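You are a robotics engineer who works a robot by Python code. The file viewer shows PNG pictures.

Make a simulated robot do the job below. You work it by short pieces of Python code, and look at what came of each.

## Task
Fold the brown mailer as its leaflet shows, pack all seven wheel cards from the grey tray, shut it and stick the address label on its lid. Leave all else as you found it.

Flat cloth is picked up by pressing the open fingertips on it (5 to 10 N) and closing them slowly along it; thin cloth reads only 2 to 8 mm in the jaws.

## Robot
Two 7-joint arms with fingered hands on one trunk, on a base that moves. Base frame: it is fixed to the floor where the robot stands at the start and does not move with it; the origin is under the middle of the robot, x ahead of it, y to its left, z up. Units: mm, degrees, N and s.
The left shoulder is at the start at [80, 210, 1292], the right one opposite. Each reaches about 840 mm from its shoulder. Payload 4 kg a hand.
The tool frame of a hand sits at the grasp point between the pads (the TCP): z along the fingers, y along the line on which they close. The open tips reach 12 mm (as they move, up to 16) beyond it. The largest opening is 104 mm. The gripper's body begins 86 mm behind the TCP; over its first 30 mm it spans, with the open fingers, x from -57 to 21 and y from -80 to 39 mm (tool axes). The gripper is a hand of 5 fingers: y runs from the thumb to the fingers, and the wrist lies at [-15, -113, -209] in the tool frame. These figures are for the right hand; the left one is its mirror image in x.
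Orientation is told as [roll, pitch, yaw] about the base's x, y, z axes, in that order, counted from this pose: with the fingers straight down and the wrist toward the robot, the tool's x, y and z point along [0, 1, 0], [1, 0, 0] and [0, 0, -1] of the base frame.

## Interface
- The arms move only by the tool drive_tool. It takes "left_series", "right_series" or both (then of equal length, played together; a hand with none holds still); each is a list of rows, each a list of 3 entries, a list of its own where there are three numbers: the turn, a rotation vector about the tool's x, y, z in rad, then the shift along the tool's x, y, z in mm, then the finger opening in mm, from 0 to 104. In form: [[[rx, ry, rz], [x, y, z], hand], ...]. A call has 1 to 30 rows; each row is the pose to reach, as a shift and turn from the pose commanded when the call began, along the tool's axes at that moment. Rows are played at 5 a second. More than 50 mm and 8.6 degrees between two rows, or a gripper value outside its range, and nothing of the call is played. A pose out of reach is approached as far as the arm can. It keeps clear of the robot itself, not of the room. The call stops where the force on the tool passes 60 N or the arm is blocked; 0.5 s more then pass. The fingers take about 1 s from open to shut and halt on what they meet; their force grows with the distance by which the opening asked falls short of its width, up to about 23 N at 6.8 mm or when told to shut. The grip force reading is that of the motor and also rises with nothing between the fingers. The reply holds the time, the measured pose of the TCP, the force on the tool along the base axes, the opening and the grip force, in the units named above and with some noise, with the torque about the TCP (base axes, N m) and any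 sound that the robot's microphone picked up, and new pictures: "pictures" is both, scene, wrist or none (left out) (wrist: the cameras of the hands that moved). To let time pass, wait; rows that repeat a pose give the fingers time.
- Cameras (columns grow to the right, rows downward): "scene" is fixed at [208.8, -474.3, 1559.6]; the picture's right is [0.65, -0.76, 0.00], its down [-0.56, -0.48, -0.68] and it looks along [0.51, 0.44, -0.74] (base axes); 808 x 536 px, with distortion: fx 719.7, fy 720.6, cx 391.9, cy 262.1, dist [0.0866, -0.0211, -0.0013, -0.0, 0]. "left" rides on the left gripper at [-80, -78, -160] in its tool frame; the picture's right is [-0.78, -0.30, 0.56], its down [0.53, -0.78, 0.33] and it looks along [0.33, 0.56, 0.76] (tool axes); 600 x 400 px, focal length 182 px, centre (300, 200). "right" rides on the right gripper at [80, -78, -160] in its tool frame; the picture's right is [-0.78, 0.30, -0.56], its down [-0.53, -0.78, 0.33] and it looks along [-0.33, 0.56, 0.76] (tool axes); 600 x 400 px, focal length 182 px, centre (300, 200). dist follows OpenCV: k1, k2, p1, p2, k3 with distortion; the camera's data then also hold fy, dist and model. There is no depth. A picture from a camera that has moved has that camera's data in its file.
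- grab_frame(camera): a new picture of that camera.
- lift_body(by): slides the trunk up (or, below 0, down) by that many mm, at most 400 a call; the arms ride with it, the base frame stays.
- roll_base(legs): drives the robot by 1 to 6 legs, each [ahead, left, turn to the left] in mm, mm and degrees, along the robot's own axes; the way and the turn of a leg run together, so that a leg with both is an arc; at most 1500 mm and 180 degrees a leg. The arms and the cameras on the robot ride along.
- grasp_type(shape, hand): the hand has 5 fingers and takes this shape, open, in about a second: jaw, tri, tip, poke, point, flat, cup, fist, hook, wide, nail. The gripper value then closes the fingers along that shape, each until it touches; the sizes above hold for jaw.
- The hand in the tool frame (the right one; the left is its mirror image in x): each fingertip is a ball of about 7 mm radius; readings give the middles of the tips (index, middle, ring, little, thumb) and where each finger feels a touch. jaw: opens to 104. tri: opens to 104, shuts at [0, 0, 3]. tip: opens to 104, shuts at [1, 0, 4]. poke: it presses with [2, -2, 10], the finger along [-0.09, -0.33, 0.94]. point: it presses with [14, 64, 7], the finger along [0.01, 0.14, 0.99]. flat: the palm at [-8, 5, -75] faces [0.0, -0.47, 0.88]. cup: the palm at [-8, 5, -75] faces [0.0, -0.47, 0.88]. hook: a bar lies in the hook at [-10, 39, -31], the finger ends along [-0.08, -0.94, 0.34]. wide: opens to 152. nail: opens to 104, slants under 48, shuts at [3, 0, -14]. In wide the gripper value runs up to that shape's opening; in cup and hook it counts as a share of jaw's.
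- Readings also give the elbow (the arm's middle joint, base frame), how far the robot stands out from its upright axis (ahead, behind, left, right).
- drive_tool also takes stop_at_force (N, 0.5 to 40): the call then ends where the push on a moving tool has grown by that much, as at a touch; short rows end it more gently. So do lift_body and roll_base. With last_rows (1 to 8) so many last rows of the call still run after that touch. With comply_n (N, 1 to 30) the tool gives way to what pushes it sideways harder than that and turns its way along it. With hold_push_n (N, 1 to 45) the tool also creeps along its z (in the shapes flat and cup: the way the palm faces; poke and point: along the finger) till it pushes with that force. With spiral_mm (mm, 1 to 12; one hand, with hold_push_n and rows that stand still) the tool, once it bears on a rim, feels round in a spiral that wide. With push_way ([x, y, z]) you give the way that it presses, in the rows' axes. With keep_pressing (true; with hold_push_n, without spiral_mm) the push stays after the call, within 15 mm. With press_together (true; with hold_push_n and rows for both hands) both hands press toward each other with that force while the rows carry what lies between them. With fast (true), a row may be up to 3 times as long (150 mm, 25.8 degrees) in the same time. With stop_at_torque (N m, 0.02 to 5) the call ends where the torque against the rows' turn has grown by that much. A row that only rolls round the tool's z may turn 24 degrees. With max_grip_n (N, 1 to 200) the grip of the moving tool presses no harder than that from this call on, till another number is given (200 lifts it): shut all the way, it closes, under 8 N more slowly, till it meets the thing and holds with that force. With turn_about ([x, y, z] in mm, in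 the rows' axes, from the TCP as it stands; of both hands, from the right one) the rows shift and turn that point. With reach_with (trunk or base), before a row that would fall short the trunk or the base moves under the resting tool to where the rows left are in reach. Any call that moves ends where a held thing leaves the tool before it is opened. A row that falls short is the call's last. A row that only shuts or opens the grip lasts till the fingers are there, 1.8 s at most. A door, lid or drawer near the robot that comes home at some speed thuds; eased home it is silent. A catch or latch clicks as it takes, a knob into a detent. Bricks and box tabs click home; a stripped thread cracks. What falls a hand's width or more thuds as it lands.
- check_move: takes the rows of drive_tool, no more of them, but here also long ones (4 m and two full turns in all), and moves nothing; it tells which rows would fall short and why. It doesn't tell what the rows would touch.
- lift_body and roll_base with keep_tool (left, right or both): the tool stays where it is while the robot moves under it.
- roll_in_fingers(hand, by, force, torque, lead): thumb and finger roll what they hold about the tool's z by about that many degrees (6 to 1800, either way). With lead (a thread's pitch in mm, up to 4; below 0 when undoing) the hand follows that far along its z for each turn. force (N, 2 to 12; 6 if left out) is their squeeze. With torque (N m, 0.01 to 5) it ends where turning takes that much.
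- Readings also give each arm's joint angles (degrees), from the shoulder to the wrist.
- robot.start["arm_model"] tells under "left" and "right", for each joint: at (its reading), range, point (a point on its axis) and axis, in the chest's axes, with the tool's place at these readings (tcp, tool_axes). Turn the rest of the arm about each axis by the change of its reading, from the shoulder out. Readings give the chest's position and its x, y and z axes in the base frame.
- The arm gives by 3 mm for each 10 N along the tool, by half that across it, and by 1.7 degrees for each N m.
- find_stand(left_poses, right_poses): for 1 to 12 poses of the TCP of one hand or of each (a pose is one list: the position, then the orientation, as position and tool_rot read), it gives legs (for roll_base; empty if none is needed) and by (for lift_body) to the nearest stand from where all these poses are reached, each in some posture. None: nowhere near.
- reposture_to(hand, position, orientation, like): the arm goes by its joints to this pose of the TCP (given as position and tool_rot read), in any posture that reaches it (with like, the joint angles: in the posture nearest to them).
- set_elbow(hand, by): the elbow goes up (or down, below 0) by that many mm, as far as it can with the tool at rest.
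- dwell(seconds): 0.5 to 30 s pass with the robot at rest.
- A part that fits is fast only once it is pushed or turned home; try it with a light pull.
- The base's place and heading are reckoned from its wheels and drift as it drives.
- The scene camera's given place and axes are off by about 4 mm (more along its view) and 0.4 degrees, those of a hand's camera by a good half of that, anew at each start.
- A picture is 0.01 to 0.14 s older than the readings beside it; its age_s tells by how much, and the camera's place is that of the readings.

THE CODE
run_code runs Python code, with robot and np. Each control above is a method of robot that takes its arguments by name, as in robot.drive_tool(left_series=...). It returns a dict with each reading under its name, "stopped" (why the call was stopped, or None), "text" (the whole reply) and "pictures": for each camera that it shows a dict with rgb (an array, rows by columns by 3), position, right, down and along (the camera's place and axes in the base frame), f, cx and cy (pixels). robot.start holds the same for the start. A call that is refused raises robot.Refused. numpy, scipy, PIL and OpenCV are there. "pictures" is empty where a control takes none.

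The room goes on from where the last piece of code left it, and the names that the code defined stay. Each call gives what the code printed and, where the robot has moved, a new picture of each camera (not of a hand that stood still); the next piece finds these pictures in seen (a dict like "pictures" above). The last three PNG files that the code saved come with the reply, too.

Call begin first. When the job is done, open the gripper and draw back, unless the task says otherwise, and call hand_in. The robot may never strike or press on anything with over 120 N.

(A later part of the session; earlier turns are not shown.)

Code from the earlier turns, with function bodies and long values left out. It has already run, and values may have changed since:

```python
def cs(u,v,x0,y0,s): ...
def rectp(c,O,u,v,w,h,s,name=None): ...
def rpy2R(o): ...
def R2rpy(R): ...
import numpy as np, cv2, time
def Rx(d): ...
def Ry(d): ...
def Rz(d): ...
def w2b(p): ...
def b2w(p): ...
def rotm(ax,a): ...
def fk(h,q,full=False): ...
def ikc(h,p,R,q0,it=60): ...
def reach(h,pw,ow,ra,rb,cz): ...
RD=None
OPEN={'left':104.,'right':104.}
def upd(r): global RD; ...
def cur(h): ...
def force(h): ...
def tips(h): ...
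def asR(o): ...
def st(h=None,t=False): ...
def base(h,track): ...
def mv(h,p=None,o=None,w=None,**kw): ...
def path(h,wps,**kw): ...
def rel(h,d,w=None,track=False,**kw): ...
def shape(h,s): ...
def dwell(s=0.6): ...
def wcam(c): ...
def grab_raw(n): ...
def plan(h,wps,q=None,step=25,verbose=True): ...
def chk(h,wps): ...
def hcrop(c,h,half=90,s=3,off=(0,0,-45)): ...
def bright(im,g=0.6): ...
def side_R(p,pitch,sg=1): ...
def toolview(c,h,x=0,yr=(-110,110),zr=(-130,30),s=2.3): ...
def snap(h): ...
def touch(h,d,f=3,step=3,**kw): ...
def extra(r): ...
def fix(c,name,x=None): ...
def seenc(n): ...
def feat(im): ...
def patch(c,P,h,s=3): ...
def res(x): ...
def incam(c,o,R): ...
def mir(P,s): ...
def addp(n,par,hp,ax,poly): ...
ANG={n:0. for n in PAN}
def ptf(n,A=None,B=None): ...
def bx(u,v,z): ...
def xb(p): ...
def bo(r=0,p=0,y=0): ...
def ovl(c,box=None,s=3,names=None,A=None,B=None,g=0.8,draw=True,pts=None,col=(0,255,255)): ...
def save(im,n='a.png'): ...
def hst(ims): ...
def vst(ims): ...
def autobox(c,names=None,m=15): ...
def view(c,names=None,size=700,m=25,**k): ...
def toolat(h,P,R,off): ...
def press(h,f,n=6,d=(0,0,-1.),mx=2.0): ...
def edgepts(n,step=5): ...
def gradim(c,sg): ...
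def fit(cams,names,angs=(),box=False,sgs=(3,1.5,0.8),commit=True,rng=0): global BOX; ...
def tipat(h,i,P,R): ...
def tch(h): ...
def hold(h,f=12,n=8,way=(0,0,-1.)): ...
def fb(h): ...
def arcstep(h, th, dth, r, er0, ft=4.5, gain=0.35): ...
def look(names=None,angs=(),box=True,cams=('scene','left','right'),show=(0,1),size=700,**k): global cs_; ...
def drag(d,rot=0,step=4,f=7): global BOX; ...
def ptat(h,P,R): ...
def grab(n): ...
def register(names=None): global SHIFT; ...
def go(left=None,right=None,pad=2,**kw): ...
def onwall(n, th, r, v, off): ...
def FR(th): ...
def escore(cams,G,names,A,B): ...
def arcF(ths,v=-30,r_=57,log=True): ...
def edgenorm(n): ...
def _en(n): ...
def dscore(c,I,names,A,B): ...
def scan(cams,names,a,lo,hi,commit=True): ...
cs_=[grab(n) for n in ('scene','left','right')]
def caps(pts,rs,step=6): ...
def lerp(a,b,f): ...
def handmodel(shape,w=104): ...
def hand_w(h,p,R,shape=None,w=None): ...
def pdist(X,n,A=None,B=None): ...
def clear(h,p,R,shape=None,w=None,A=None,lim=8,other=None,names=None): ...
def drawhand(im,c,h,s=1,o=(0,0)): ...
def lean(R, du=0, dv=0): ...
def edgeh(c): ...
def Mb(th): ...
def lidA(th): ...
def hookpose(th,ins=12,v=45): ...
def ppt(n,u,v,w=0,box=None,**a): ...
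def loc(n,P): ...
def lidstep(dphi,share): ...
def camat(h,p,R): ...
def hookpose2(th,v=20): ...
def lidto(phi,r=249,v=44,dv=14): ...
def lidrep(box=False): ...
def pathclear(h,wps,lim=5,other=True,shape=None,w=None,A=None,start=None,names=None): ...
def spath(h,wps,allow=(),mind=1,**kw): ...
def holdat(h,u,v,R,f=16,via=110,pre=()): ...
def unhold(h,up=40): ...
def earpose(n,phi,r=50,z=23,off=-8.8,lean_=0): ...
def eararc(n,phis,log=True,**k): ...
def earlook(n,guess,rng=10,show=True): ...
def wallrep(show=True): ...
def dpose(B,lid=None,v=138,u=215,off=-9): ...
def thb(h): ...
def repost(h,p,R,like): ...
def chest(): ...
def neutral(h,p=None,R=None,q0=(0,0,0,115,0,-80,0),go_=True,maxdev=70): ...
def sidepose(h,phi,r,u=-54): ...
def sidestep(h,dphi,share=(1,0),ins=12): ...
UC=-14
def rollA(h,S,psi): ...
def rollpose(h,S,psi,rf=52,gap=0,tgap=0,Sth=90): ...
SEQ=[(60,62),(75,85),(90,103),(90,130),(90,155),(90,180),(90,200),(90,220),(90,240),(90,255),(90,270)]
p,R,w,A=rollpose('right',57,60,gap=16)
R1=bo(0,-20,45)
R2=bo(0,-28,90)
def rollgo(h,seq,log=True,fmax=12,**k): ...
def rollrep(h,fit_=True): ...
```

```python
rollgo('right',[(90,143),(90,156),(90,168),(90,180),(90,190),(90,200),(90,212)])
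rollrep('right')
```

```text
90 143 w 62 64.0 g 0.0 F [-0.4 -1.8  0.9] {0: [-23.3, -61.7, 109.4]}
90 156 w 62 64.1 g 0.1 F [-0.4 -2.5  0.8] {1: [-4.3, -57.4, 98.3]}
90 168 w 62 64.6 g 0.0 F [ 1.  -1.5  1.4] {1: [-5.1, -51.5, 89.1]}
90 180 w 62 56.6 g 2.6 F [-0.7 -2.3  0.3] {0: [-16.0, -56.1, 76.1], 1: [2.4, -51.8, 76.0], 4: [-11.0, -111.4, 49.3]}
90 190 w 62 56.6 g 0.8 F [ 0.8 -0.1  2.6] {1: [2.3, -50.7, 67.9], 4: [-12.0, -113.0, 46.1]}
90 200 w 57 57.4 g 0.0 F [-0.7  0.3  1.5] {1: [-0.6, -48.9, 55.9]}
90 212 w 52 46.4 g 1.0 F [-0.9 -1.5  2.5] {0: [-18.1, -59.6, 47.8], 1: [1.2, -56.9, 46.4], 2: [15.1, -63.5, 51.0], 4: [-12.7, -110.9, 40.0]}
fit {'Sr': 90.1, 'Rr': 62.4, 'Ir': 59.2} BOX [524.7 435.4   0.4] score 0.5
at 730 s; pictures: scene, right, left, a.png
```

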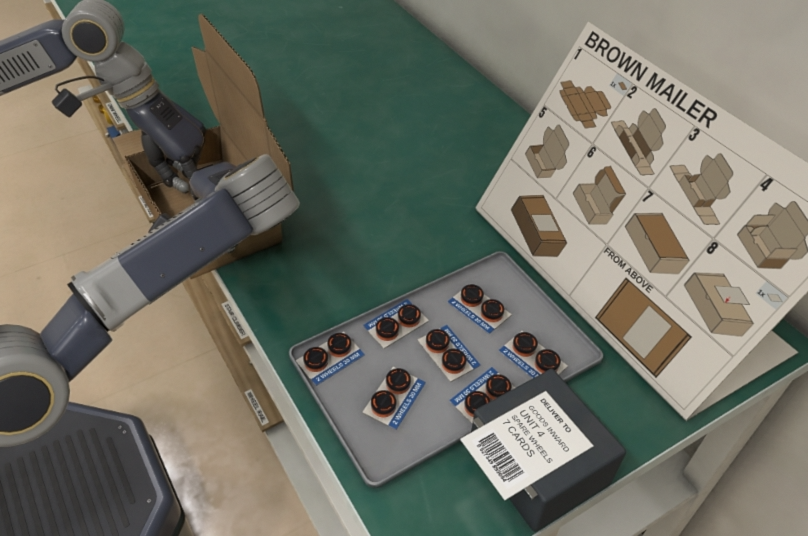

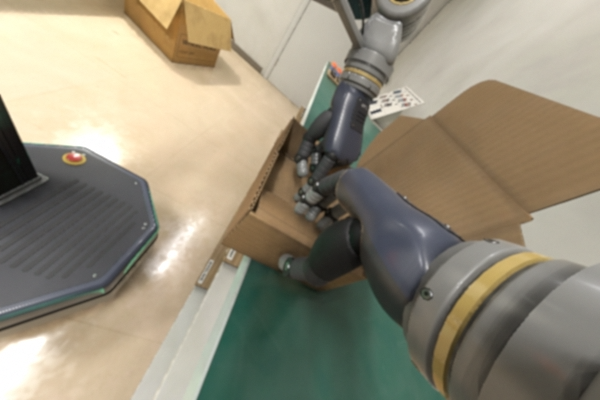

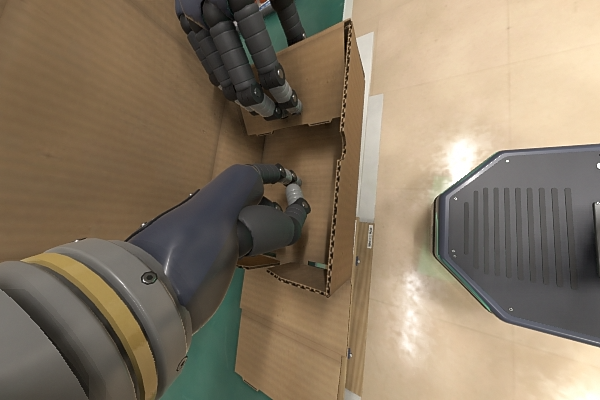

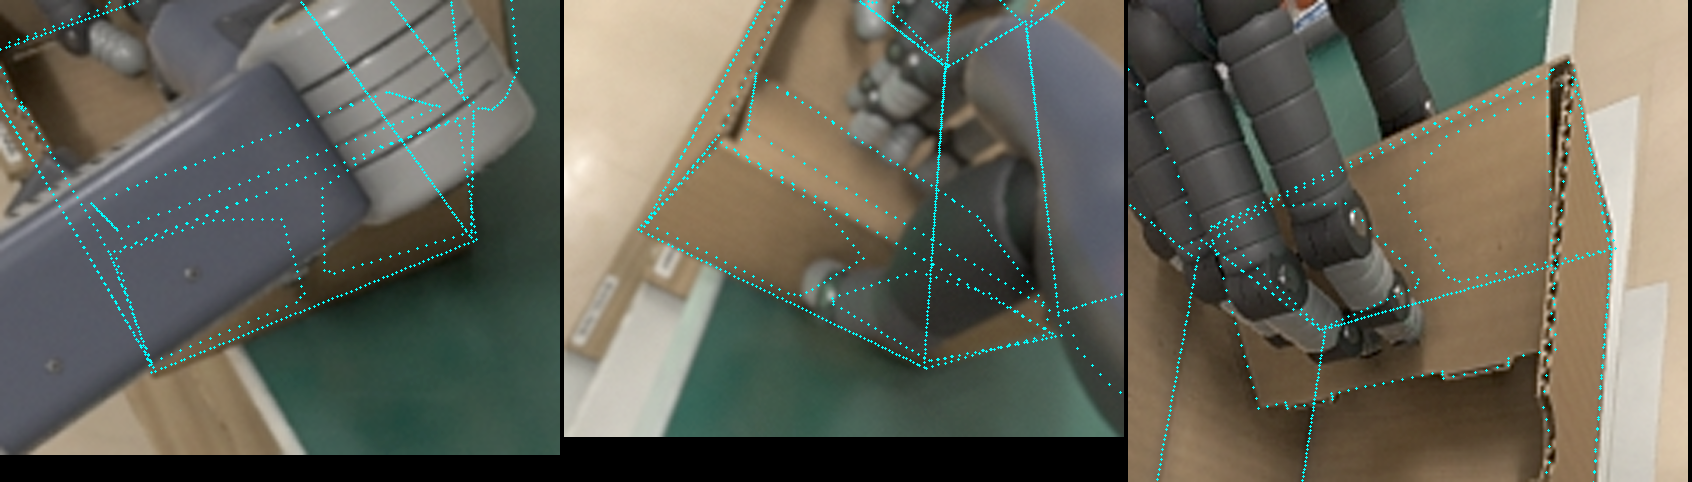

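```python
rollgo('right',[(90,222),(90,232),(90,242),(90,250),(90,257),(90,263)])
rollrep('right')
```

```text
90 222 w 47 47.3 g 0.0 F [0.2 0.8 2.5] {0: [-20.0, -60.4, 38.2], 2: [14.1, -64.1, 42.0]}
90 232 w 41 39.5 g 1.8 F [-0.9 -1.5  2.8] {0: [-18.9, -70.6, 33.6], 4: [-13.8, -112.6, 36.1]}
90 242 w 35 35.1 g 1.3 F [ 0.  -0.4  2. ] {0: [-19.0, -77.9, 29.5], 4: [-12.7, -111.3, 33.1]}
90 250 w 29 25.5 g 1.8 F [-0.5  0.   1.8] {0: [-18.4, -83.7, 23.4], 4: [-12.2, -108.6, 29.7]}
  >> stopped in row 4 (right hand): the held thing left the tool; the commanded pose is now the measured one
90 257 w 23 25.0 g 0.2 F [-0.8  0.8  0.7] {0: [-18.6, -87.9, 20.7], 1: [-0.7, -87.5, 20.4]}
STOP
fit {'Sr': 91.3, 'Rr': 78.5, 'Ir': 86.6} BOX [524.7 435.4   0.4] score 0.45
at 738 s; pictures: scene, right, left, a.png
```

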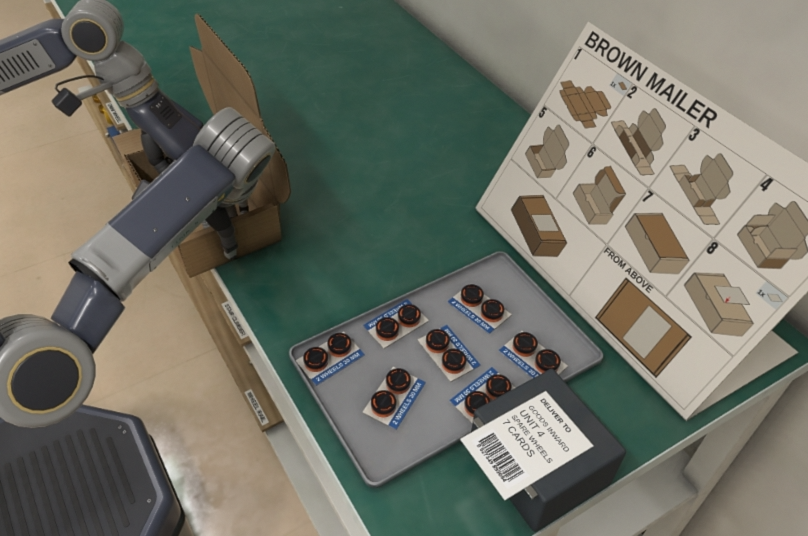

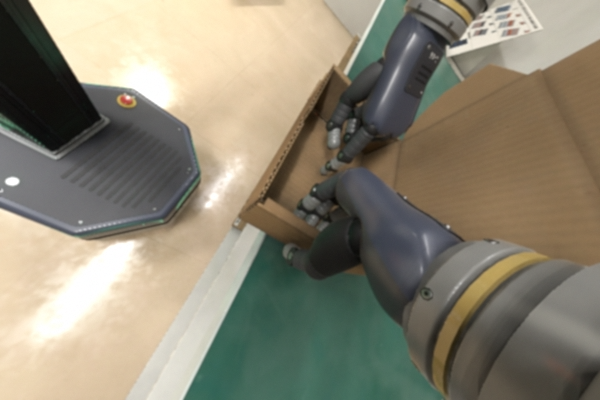

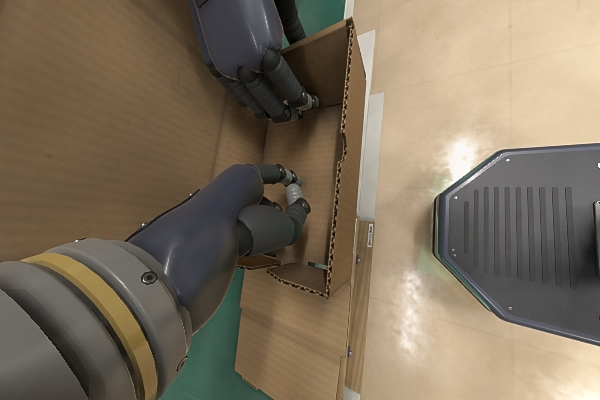

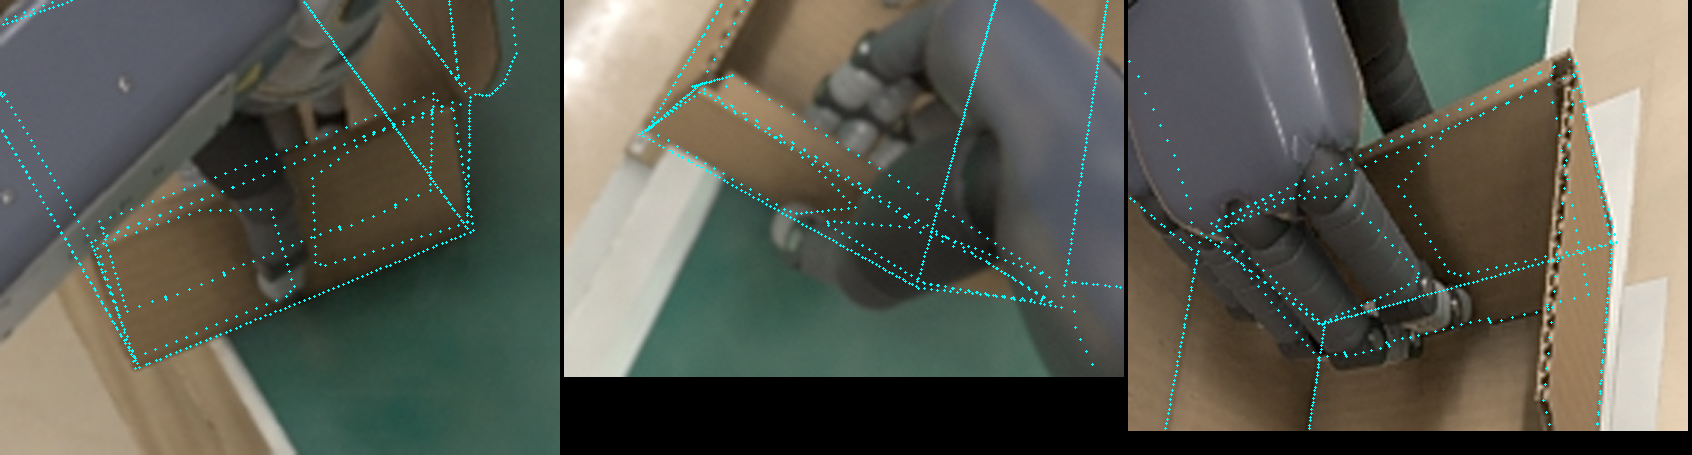

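```python
OPEN['right']=25.
print([xb(t) for t in tips('right')])
R=bo(0,5,90)
for vc,w in ((-101.5,19),(-103.5,15),(-105,11),(-105.5,7)):
    r=mv('right',bx(UC,vc,22)-R@[0,0,3.],R,w,step=3,ang=3,pad=4,quiet=True,track=True,max_grip_n=12)
    print(w,RD['right_gripper_width'],'g',RD['right_finger_force'],'F',fb('right'),tch('right'),[l for l in r['text'].split('\n') if 'sound' in l or 'click' in l])
    if r['stopped']: break
ANG.update(Sr=90,Rr=90,Ir=90);rollrep('right',False)
```

```text
[array([-18.4, -80.2,  22. ]), array([ -1.8, -81.6,  21.7]), array([ 13.9, -81.6,  25.8]), array([ 30.3, -76.6,  37.8]), array([ -12.4, -118.8,   28.9])]
19 18.5 g 3.0 F [1.6 1.5 3.2] {0: [-17.1, -93.2, 21.7], 1: [-1.4, -93.8, 21.3], 2: [15.9, -94.3, 25.0], 4: [-12.2, -111.2, 25.6]} []
15 16.7 g 5.6 F [-0.   1.3  2.7] {0: [-19.3, -94.3, 19.5], 1: [-2.3, -94.0, 21.2], 2: [14.4, -95.8, 24.0], 4: [-13.5, -109.3, 25.5]} []
11 12.5 g 7.8 F [1.8 1.9 1.5] {0: [-19.9, -98.7, 20.4], 1: [-3.0, -98.4, 19.6], 2: [13.7, -99.1, 25.1], 3: [29.0, -99.2, 35.8], 4: [-13.7, -109.6, 24.2]} []
7 8.6 g 8.3 F [0.7 0.  1.4] {0: [-18.2, -99.1, 21.6], 1: [-2.6, -99.9, 21.1], 3: [29.3, -100.1, 38.0], 4: [-13.0, -109.1, 25.2]} []
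at 744 s; pictures: scene, right, left, a.png
```

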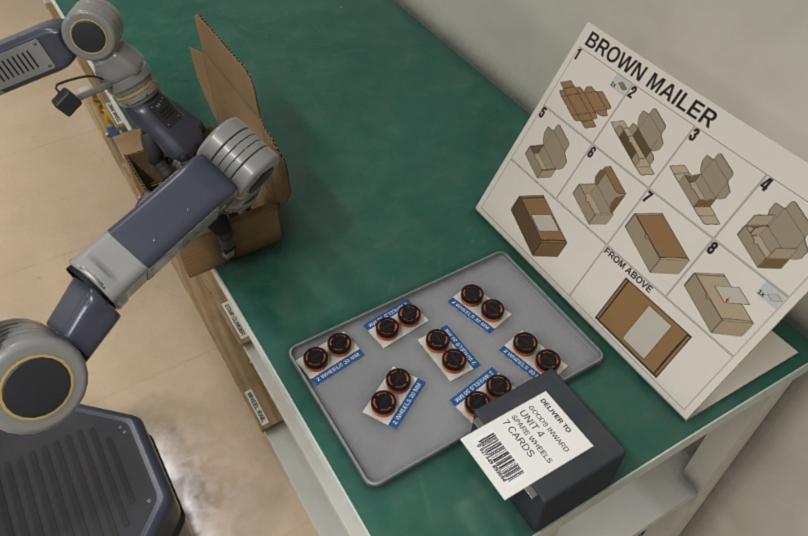

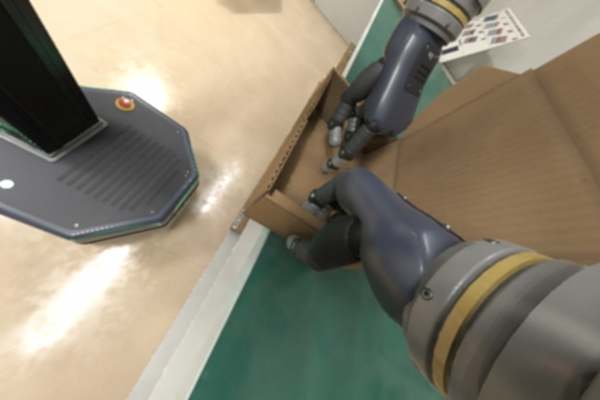

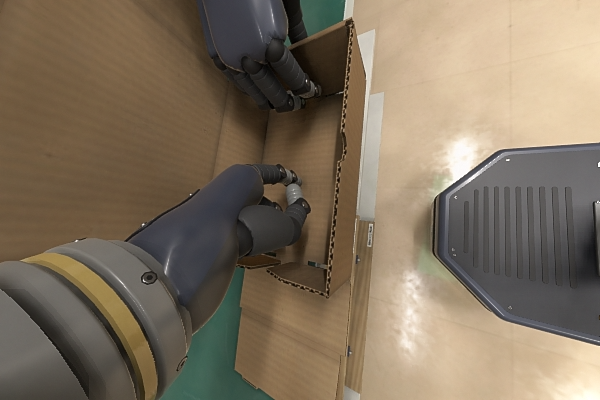

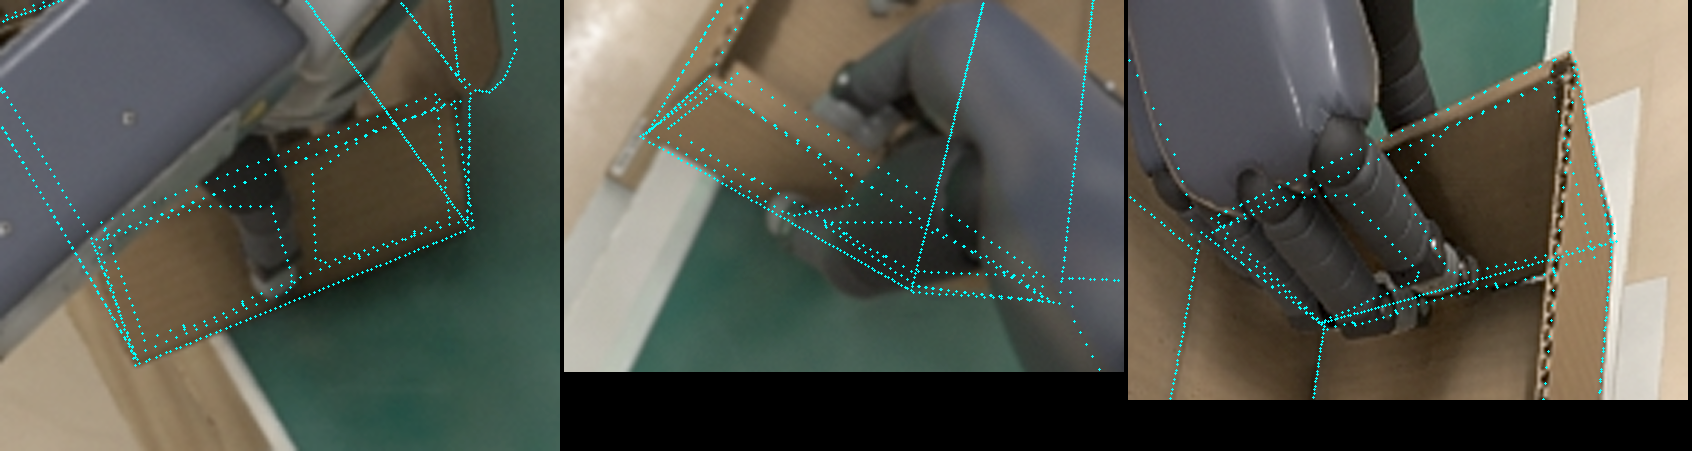

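```python
r=mv('right',bx(UC,-106,21)-R@[0,0,3.],R,0,step=3,ang=3,pad=6,quiet=True,track=True,max_grip_n=22)
print(RD['right_gripper_width'],'g',RD['right_finger_force'],'F',fb('right'),tch('right'));print([l[:60] for l in r['text'].split('\n')]);print(r.keys())
c=grab('left');save(ovl(c,(250,10,370,130),7,draw=False,g=0.6))
```

```text
7.4 g 22.0 F [1.  1.2 2.7] {0: [-20.3, -99.3, 20.8], 1: [-1.6, -100.5, 21.1], 2: [14.3, -99.5, 25.0], 3: [29.1, -100.8, 37.8], 4: [-12.3, -110.4, 25.3]}
['time: 746.4', 'left_position: [635.5, 315.5, 821.6]', 'left_tool_rot: [0.4, 11.7, -72.8]', 'left_contact_force: [0.4, 3.3, 15.1]', 'left_mean force: [0.52, 3.72, 15.82]', 'left_still pressing with: 16', 'left_wrist_torque: [-0.98, -0.1, 0.04]', 'left_gripper_width: 95.9', 'left_finger_force: 0.1', 'left_shape: point', 'left_fingertips: [[-14.5, 61.4, 0.3], [10.3, -6.8, -56.4], [', 'left_touch: [[-12.8, 67.6, 4.4], -, -, -, -]', 'left_joint angles: [-2.4, 14.9, -15.7, 93.9, 18.2, -87.0, -3', 'left_elbow: [406.5, 554.4, 938.2]', 'right_position: [591.8, 145.7, 825.7]', 'right_tool_rot: [-0.2, 5.0, 71.8]', 'right_contact_force: [1.3, 0.8, 2.7]', 'right_mean force: [1.78, 0.74, 2.6]', 'right_wrist_torque: [0.02, 0.01, 0.12]', 'right_gripper_width: 7.4', 'right_finger_force: 22.0', 'right_shape: jaw', 'right_fingertips: [[6.9, 9.9, 4.1], [-11.3, 11.0, 3.6], [-27', 'right_touch: [[7.5, 6.9, 4.3], [-11.2, 5.6, 4.2], [-27.1, 6.', 'right_joint angles: [38.3, 31.8, -56.5, 83.1, 56.6, -89.3, -', 'right_elbow: [280.3, 40.9, 971.6]', "right joints allow a turn about the tool's z of: [160.0, -13", 'trunk travel left (down, up): [-607.0, 233.0]', 'robot x, y, heading: [205.9, 402.3, -18.6]', 'stands out: [507.0, 270.0, 278.0, 384.0]', 'chest position: [207.7, 400.0, 1231.1]', 'chest axes: [[0.948, -0.3181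, -0.0008], [0.3181, 0.948, -0.0']
dict_keys(['stopped', 'text', 'time', 'left_position', 'left_tool_rot', 'left_contact_force', 'left_mean force', 'left_still pressing with', 'left_wrist_torque', 'left_gripper_width', 'left_finger_force', 'left_shape', 'left_fingertips', 'left_touch', 'left_joint angles', 'left_elbow', 'right_position', 'right_tool_rot', 'right_contact_force', 'right_mean force', 'right_wrist_torque', 'right_gripper_width', 'right_finger_force', 'right_shape', 'right_fingertips', 'right_touch', 'right_joint angles', 'right_elbow', "right joints allow a turn about the tool's z of", 'trunk travel left (down, up)', 'robot x, y, heading', 'stands out', 'chest position', 'chest axes', 'pictures'])
at 746 s; pictures: scene, left, a.png
```

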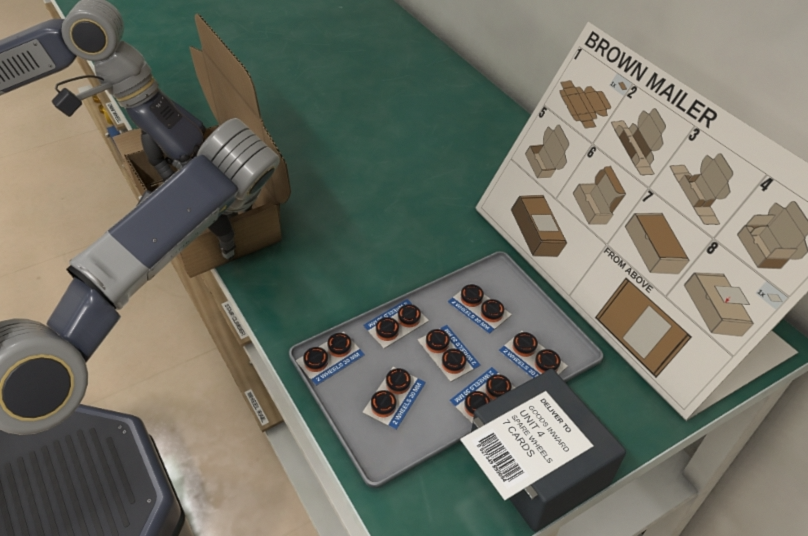

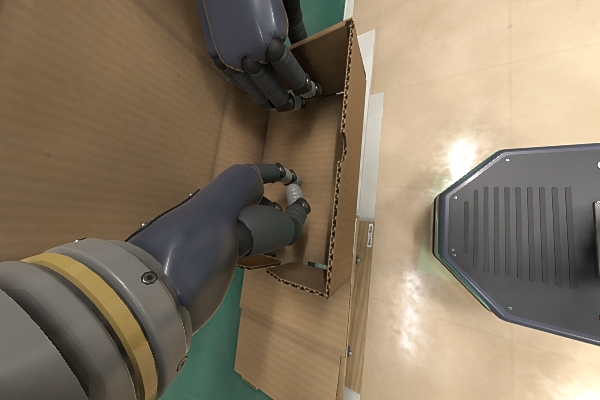

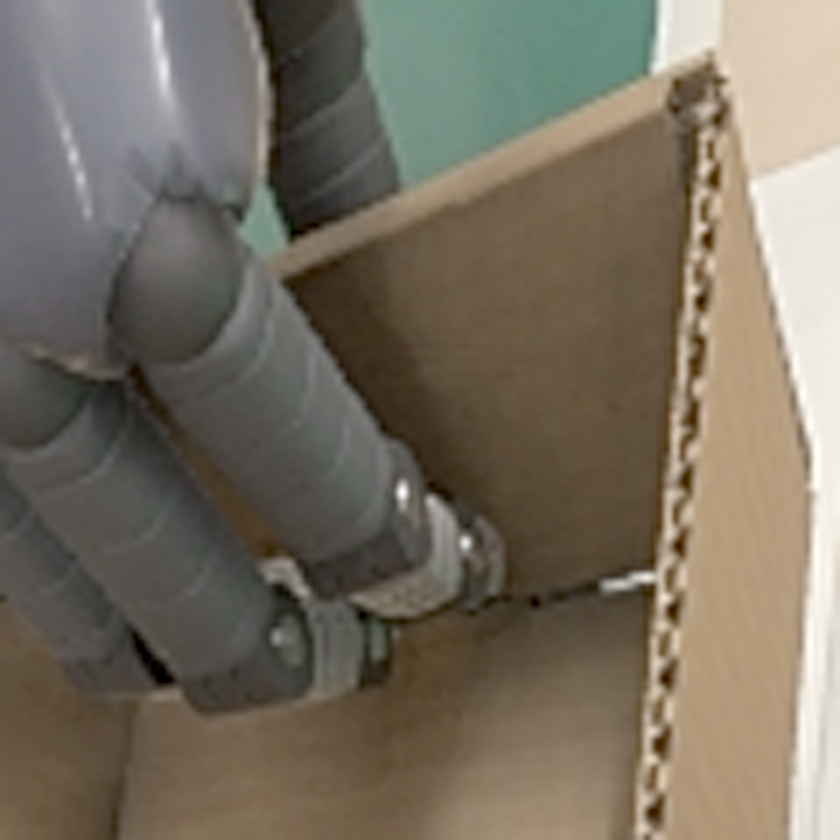

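```python
for w in (12,18,26):
    r=mv('right',w=w,pad=4,quiet=True,track=True)
    print(w,RD['right_gripper_width'],'g',RD['right_finger_force'],'F',fb('right'),tch('right'))
c=grab('left');save(ovl(c,(250,10,370,130),7,draw=False,g=0.6))
```

```text
12 12.5 g 0.0 F [ 0.2  1.  -0.6] {0: [-20.8, -100.7, 20.6], 2: [13.1, -99.8, 24.1]}
18 17.5 g 0.0 F [-0.1  0.4 -0.4] {}
26 25.4 g 0.1 F [-0.3 -0.2  0.5] {}
at 751 s; pictures: scene, right, left, a.png
```

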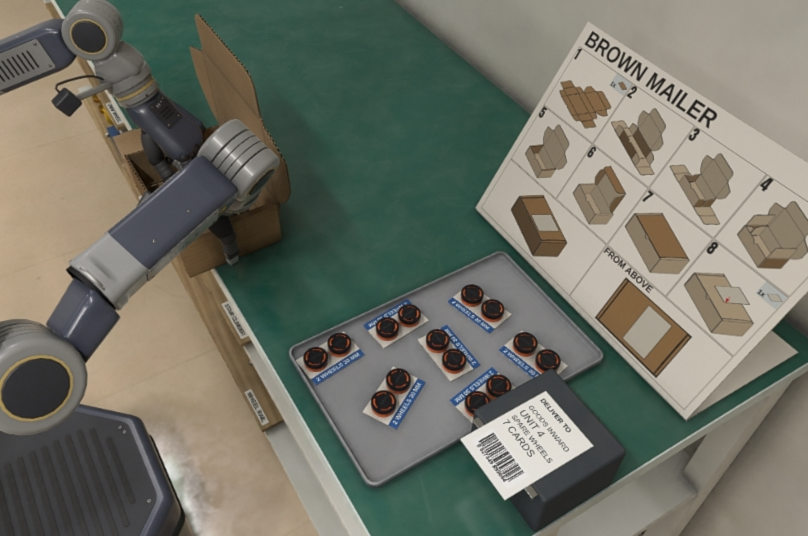

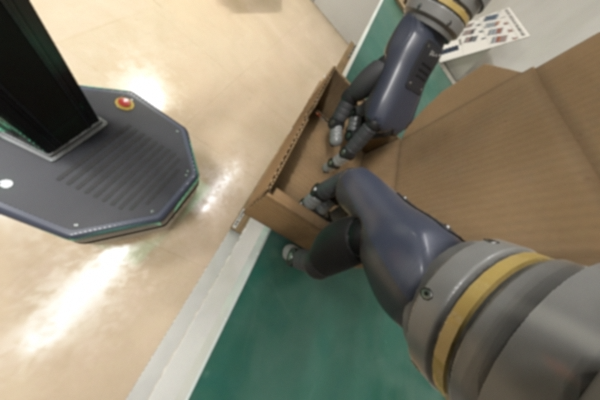

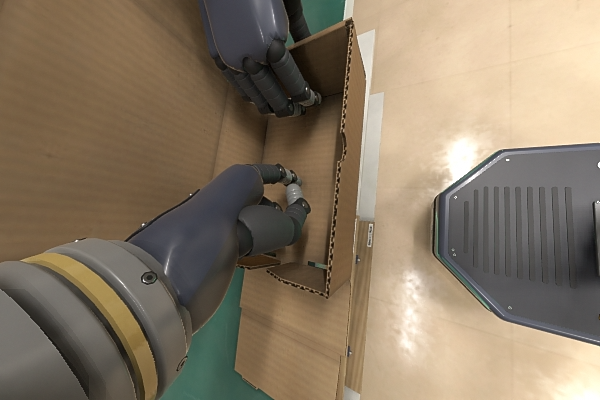

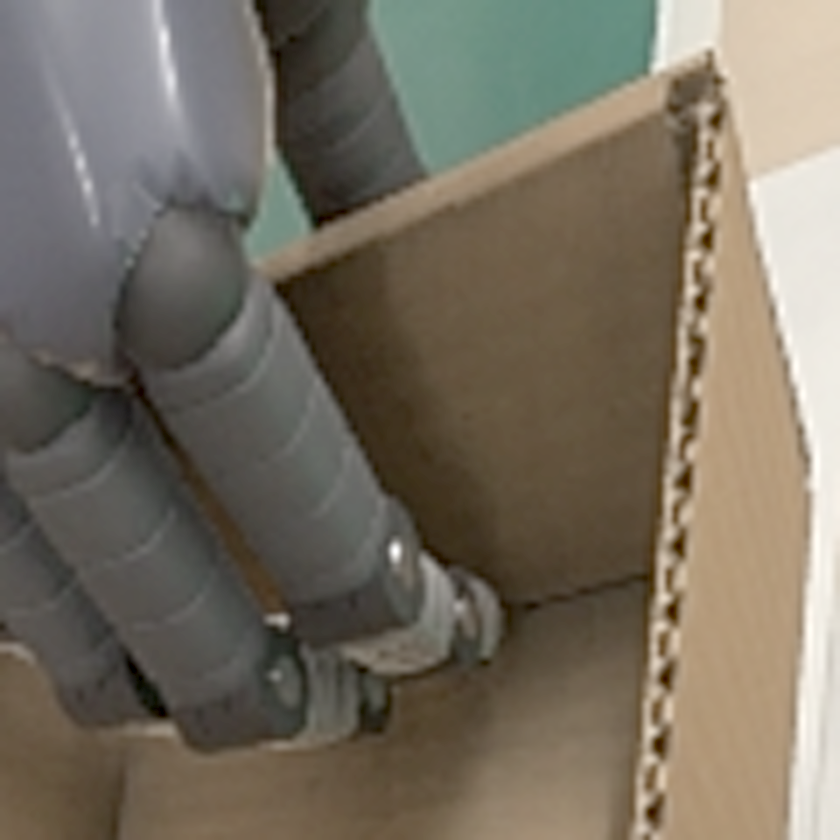

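```python
mv('right',w=44,pad=3,quiet=True,max_grip_n=200)
p,R=cur('right')
path('right',[(p+[0,0,70],R),(p+[-10,-90,110],bo(0,0,70))],step=10,quiet=True)
shape('right','point')
look(['base','Sl','Il','Sr'],sgs=(1.5,.8),show=None)
ANG.update(B=84,lid=6);fit(cs_,['lid','T','Dl','Dr'],angs=['B','lid'],sgs=(2,1,.8))
save(hst([ovl(cs_[1],(240,10,370,140),6,draw=False,g=0.55),ovl(cs_[0],(150,160,310,300),5,draw=False,g=.6)]))
```

```text
fit {} BOX [523.5 436.6   0.4] score 0.53
fit {'B': 85.1, 'lid': 6.2} BOX [523.5 436.6   0.4] score 0.42
at 758 s; pictures: scene, right, left, a.png
```

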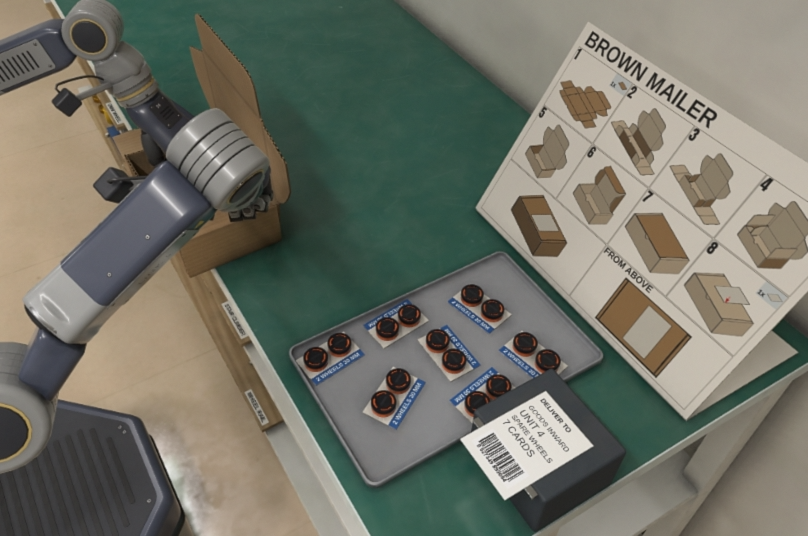

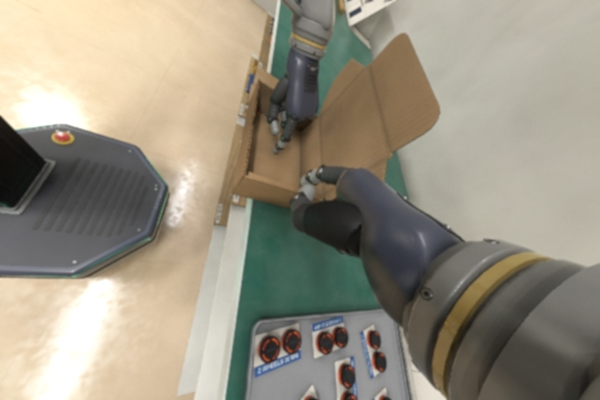

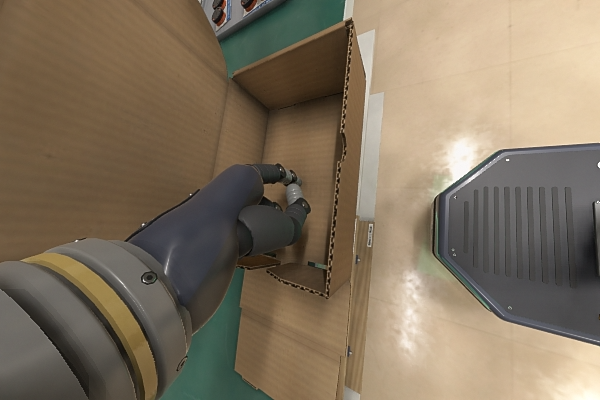

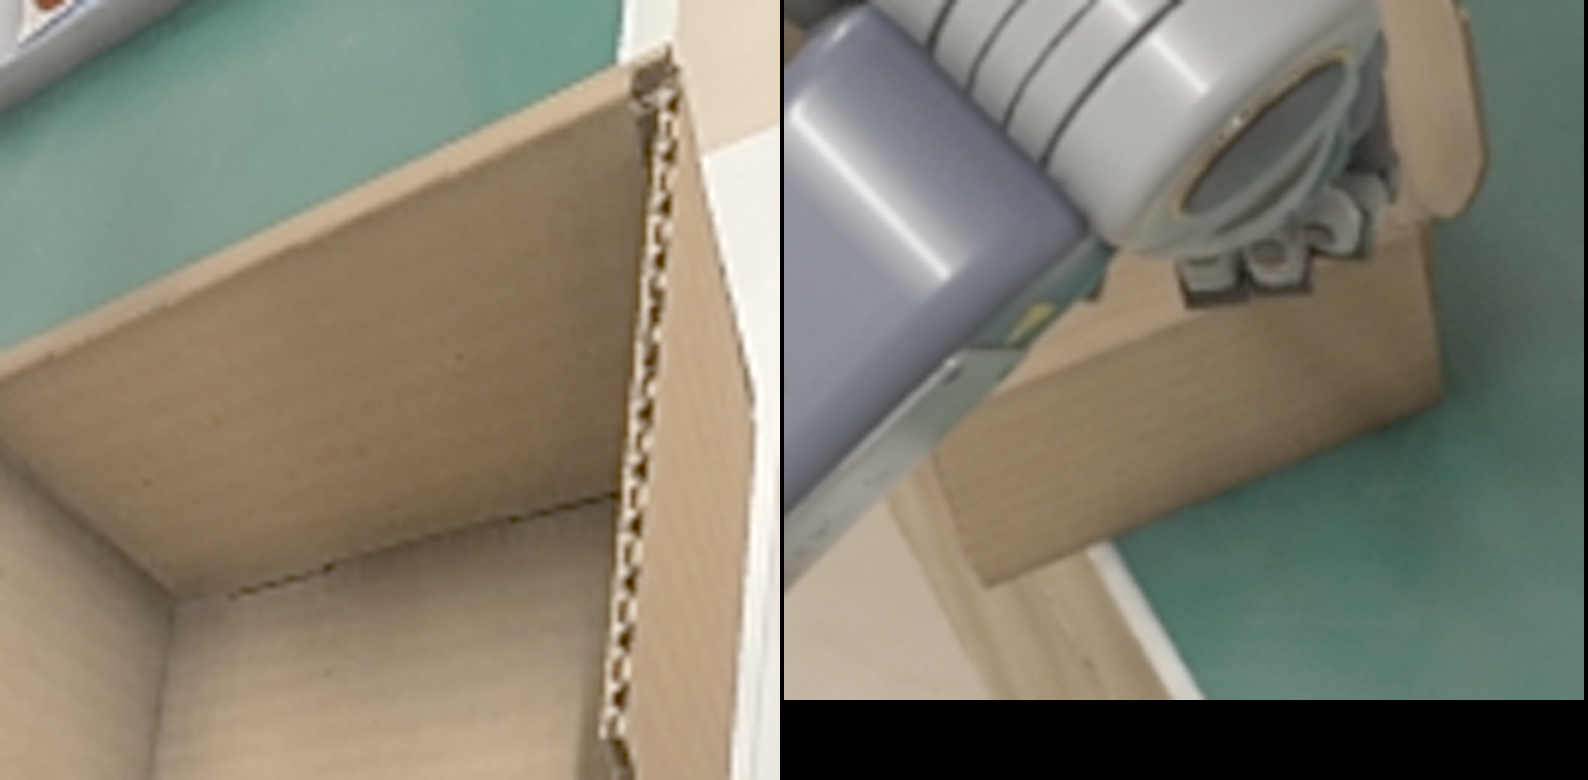

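```python
ANG.update(Sr=90,Rr=90,Ir=90,Fr=90,Br=90)
unhold('left',100)
spath('left',[(bx(-60,240,130),bo(0,0,-30))],quiet=True)
look(['base','Sl','Il','Sr','lid','T','Dl','Dr'],sgs=(1.5,.8),show=None)
Rhr=bo(0,16,55)
holdat('right',0,-8,Rhr)
spath('left',[(bx(-110,240,90),bo(0,0,-15))],quiet=True)
shape('left','nail');mv('left',w=46,pad=4,quiet=True)
look(['base','Sl','Il','Sr'],sgs=(1.5,.8),show=None)
fit(cs_[1:],['Fl','Bl'],angs=['Fl','Bl'],sgs=(1.5,.8))
p,R=sidepose('left',-5.8,129);d=R[:,1]*[1,1,0];d/=np.linalg.norm(d)
print(clear('left',p,R))
spath('left',[(p-32*d+[0,0,60],R),(p-32*d,R)])
mv('left',p,R,step=4,stop_at_force=3);print(tch('left'),[xb(t) for t in tips('left')[[0,4]]])
save(hst([view(grab('left'),['Sl','Il','Fl','Bl']),view(grab('right'),['Sl','Fl','Bl'])]))
```

```text
fit {} BOX [523.5 437.    0.5] score 0.59
  >> stopped in row 6 (right hand): the force on the tool changed by as much as was asked; the commanded pose now l
R p [499.5 371.8 824.9] o [ 0.4 14.1 55.8] F [-3.7 -5.  16.7] w 96.1 g 0.0 point q [ 32  26 -60  93  32 -84 -23] {'touch': [[10.6, 67.0, 5.5], None, None, None, None]}
{0: [2.9, -6.5, 3.3]}
fit {} BOX [525.2 439.8   2.3] score 0.54
fit {'Fl': 92.0, 'Bl': 89.0} BOX [525.2 439.8   2.3] score 0.52
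{'index-Il': 4, 'index-table': 7, 'thumb-Il': 1}
  near {'index-Il': 4}
L p [462.5 676.3 788.8] o [  0.4 -26.3  14.1] F [-0.   0.4  0.1] w 45.8 g 0.0 nail q [ 26 -33 -15 106 -23 -11  15] {}
L p [495.  682.3 786.6] o [  0.1 -25.9  14.3] F [0.2 0.4 0.3] w 45.8 g 0.0 nail q [ 26 -26 -16 102 -22 -16  16] {}
{} [array([ -0.2, 246.7,  11.8]), array([-54.2, 235.9, -13.4])]
at 782 s; pictures: scene, right, left, a.png
```

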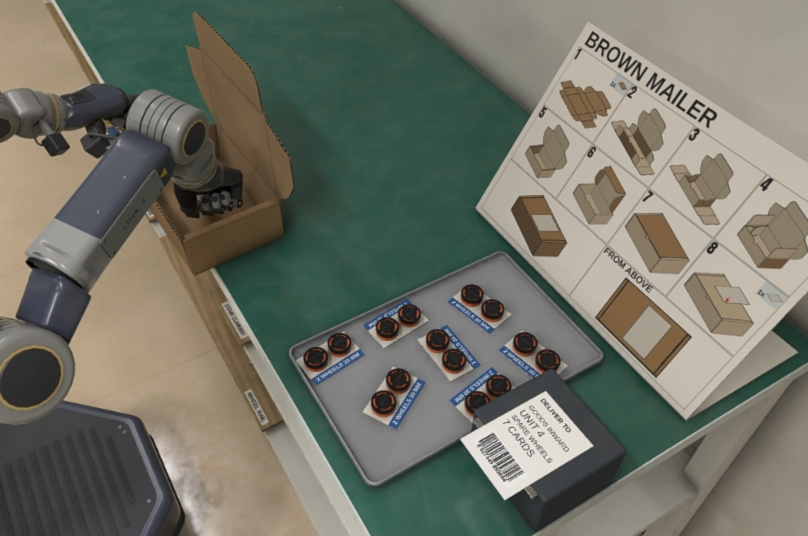

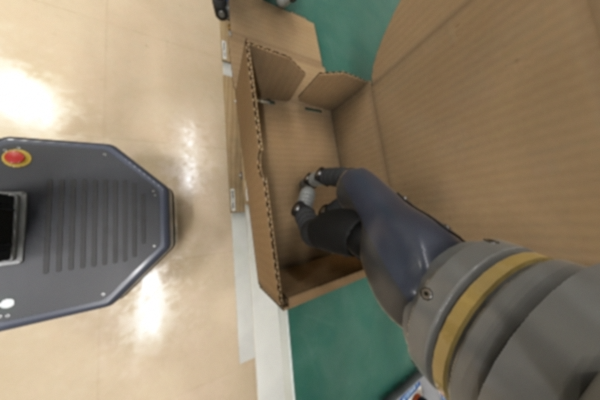

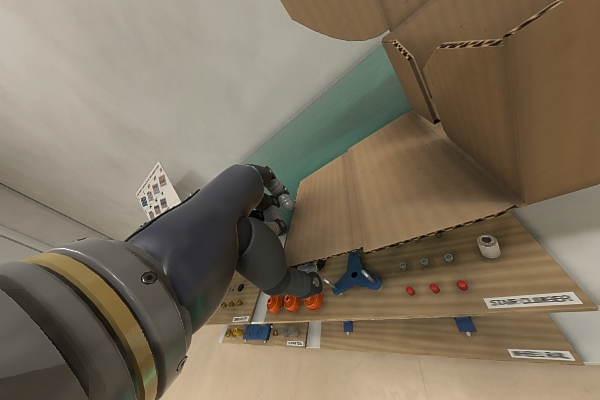

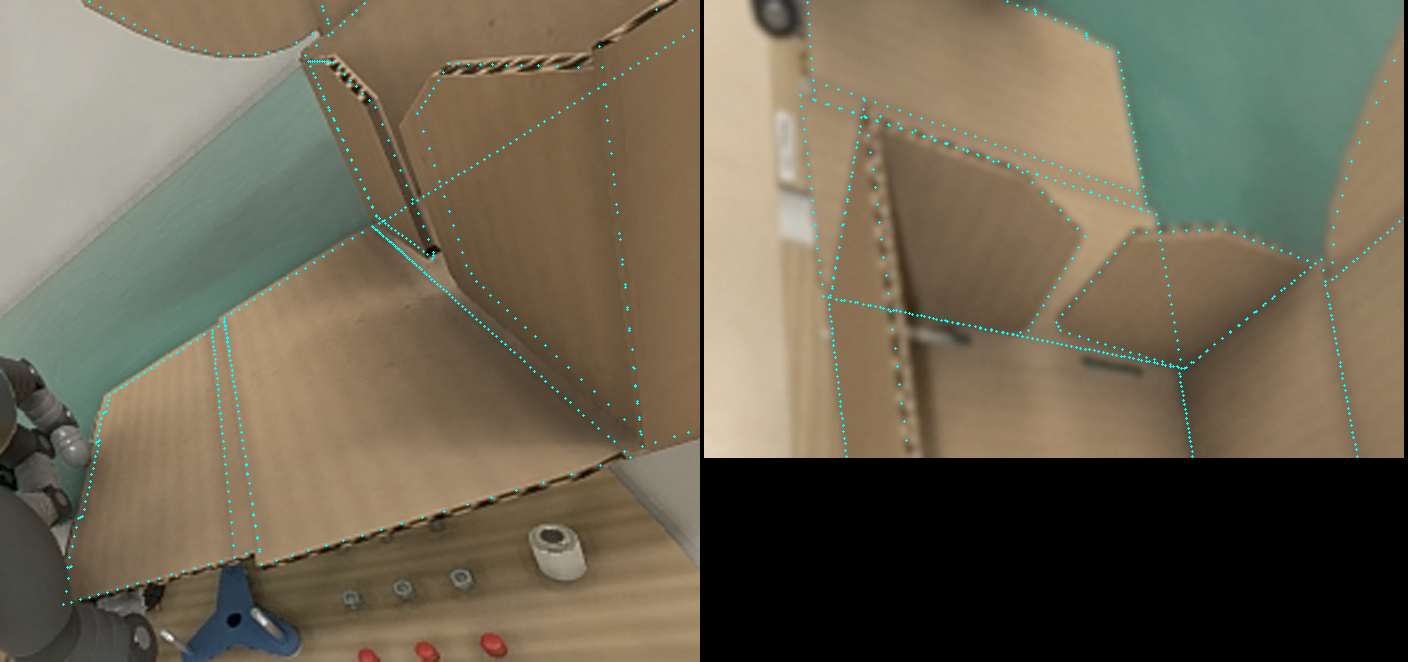

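```python
ANG['F']=89.5
sidestep('left',11,(0.55,0.3))
for i in range(3): sidestep('left',9,(0.8,0.35))
for i in range(6): sidestep('left',10,(1,0))
save(hst([view(cs_[1],['Sl','Il','Fl','Bl']),view(cs_[2],['Sl','Il','Fl','Bl'])]))
```

```text
fit {'Sl': 3.4, 'Il': 11.0} BOX [525.2 439.8   2.3] score 0.45
  phi 4 r 131 ridge 13 thumb in I [-54.2 239.  -11.7] F [0.3 0.9 0.4] {4: array([-55., 240.,  -5.])}
fit {'Sl': 11.8, 'Il': 3.7} BOX [525.2 439.8   2.3] score 0.49
  phi 13 r 131 ridge 12 thumb in I [-54.1 238.2  -7.8] F [ 0.5 -0.  -0.3] {4: array([-56., 239.,  -2.])}
fit {'Sl': 21.1, 'Il': 5.2} BOX [525.2 439.8   2.3] score 0.53
  phi 22 r 130 ridge 13 thumb in I [-56.1 238.3  -9.2] F [ 0.4 -0.7 -1.3] {4: array([-57., 237.,  -1.])}
fit {'Sl': 27.8, 'Il': 6.1} BOX [525.2 439.8   2.3] score 0.52
  phi 32 r 131 ridge 14 thumb in I [-51.1 239.9  -5.2] F [-0.7  0.4 -1. ] {4: array([-54., 240.,   1.])}
fit {'Sl': 36.6, 'Il': 10.9} BOX [525.2 439.8   2.3] score 0.53
  phi 42 r 130 ridge 18 thumb in I [-53.9 237.4  -5.8] F [ 0.  1. -1.] {4: array([-61., 236.,   2.])}
fit {'Sl': 46.3, 'Il': 5.3} BOX [525.2 439.8   2.3] score 0.5
  phi 52 r 130 ridge 14 thumb in I [-54.5 238.2  -3.4] F [ 1.2  0.9 -0.4] {4: array([-62., 237.,   4.])}
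fit {'Sl': 57.9, 'Il': 7.2} BOX [525.2 439.8   2.3] score 0.52
  phi 61 r 130 ridge 14 thumb in I [-51.5 239.5  -5.4] F [-0.1  0.3 -1.1] {4: array([-60., 238.,   2.])}
fit {'Sl': 66.1, 'Il': 10.5} BOX [525.2 439.8   2.3] score 0.51
  phi 72 r 130 ridge 18 thumb in I [-56.3 238.5  -4.9] F [0.5 0.2 0.4] {4: array([-60., 238.,   2.])}
fit {'Sl': 76.9, 'Il': 6.5} BOX [525.2 439.8   2.3] score 0.49
  phi 82 r 130 ridge 15 thumb in I [-54.7 238.8  -4.2] F [0.4 1.1 0.1] {4: array([-57., 239.,   3.])}
fit {'Sl': 87.0, 'Il': 8.7} BOX [525.2 439.8   2.3] score 0.49
  phi 92 r 130 ridge 16 thumb in I [-52.2 239.   -5.4] F [-0.1  0.8  0.1] {4: array([-53., 239.,   3.])}
at 801 s; pictures: scene, left, a.png
```

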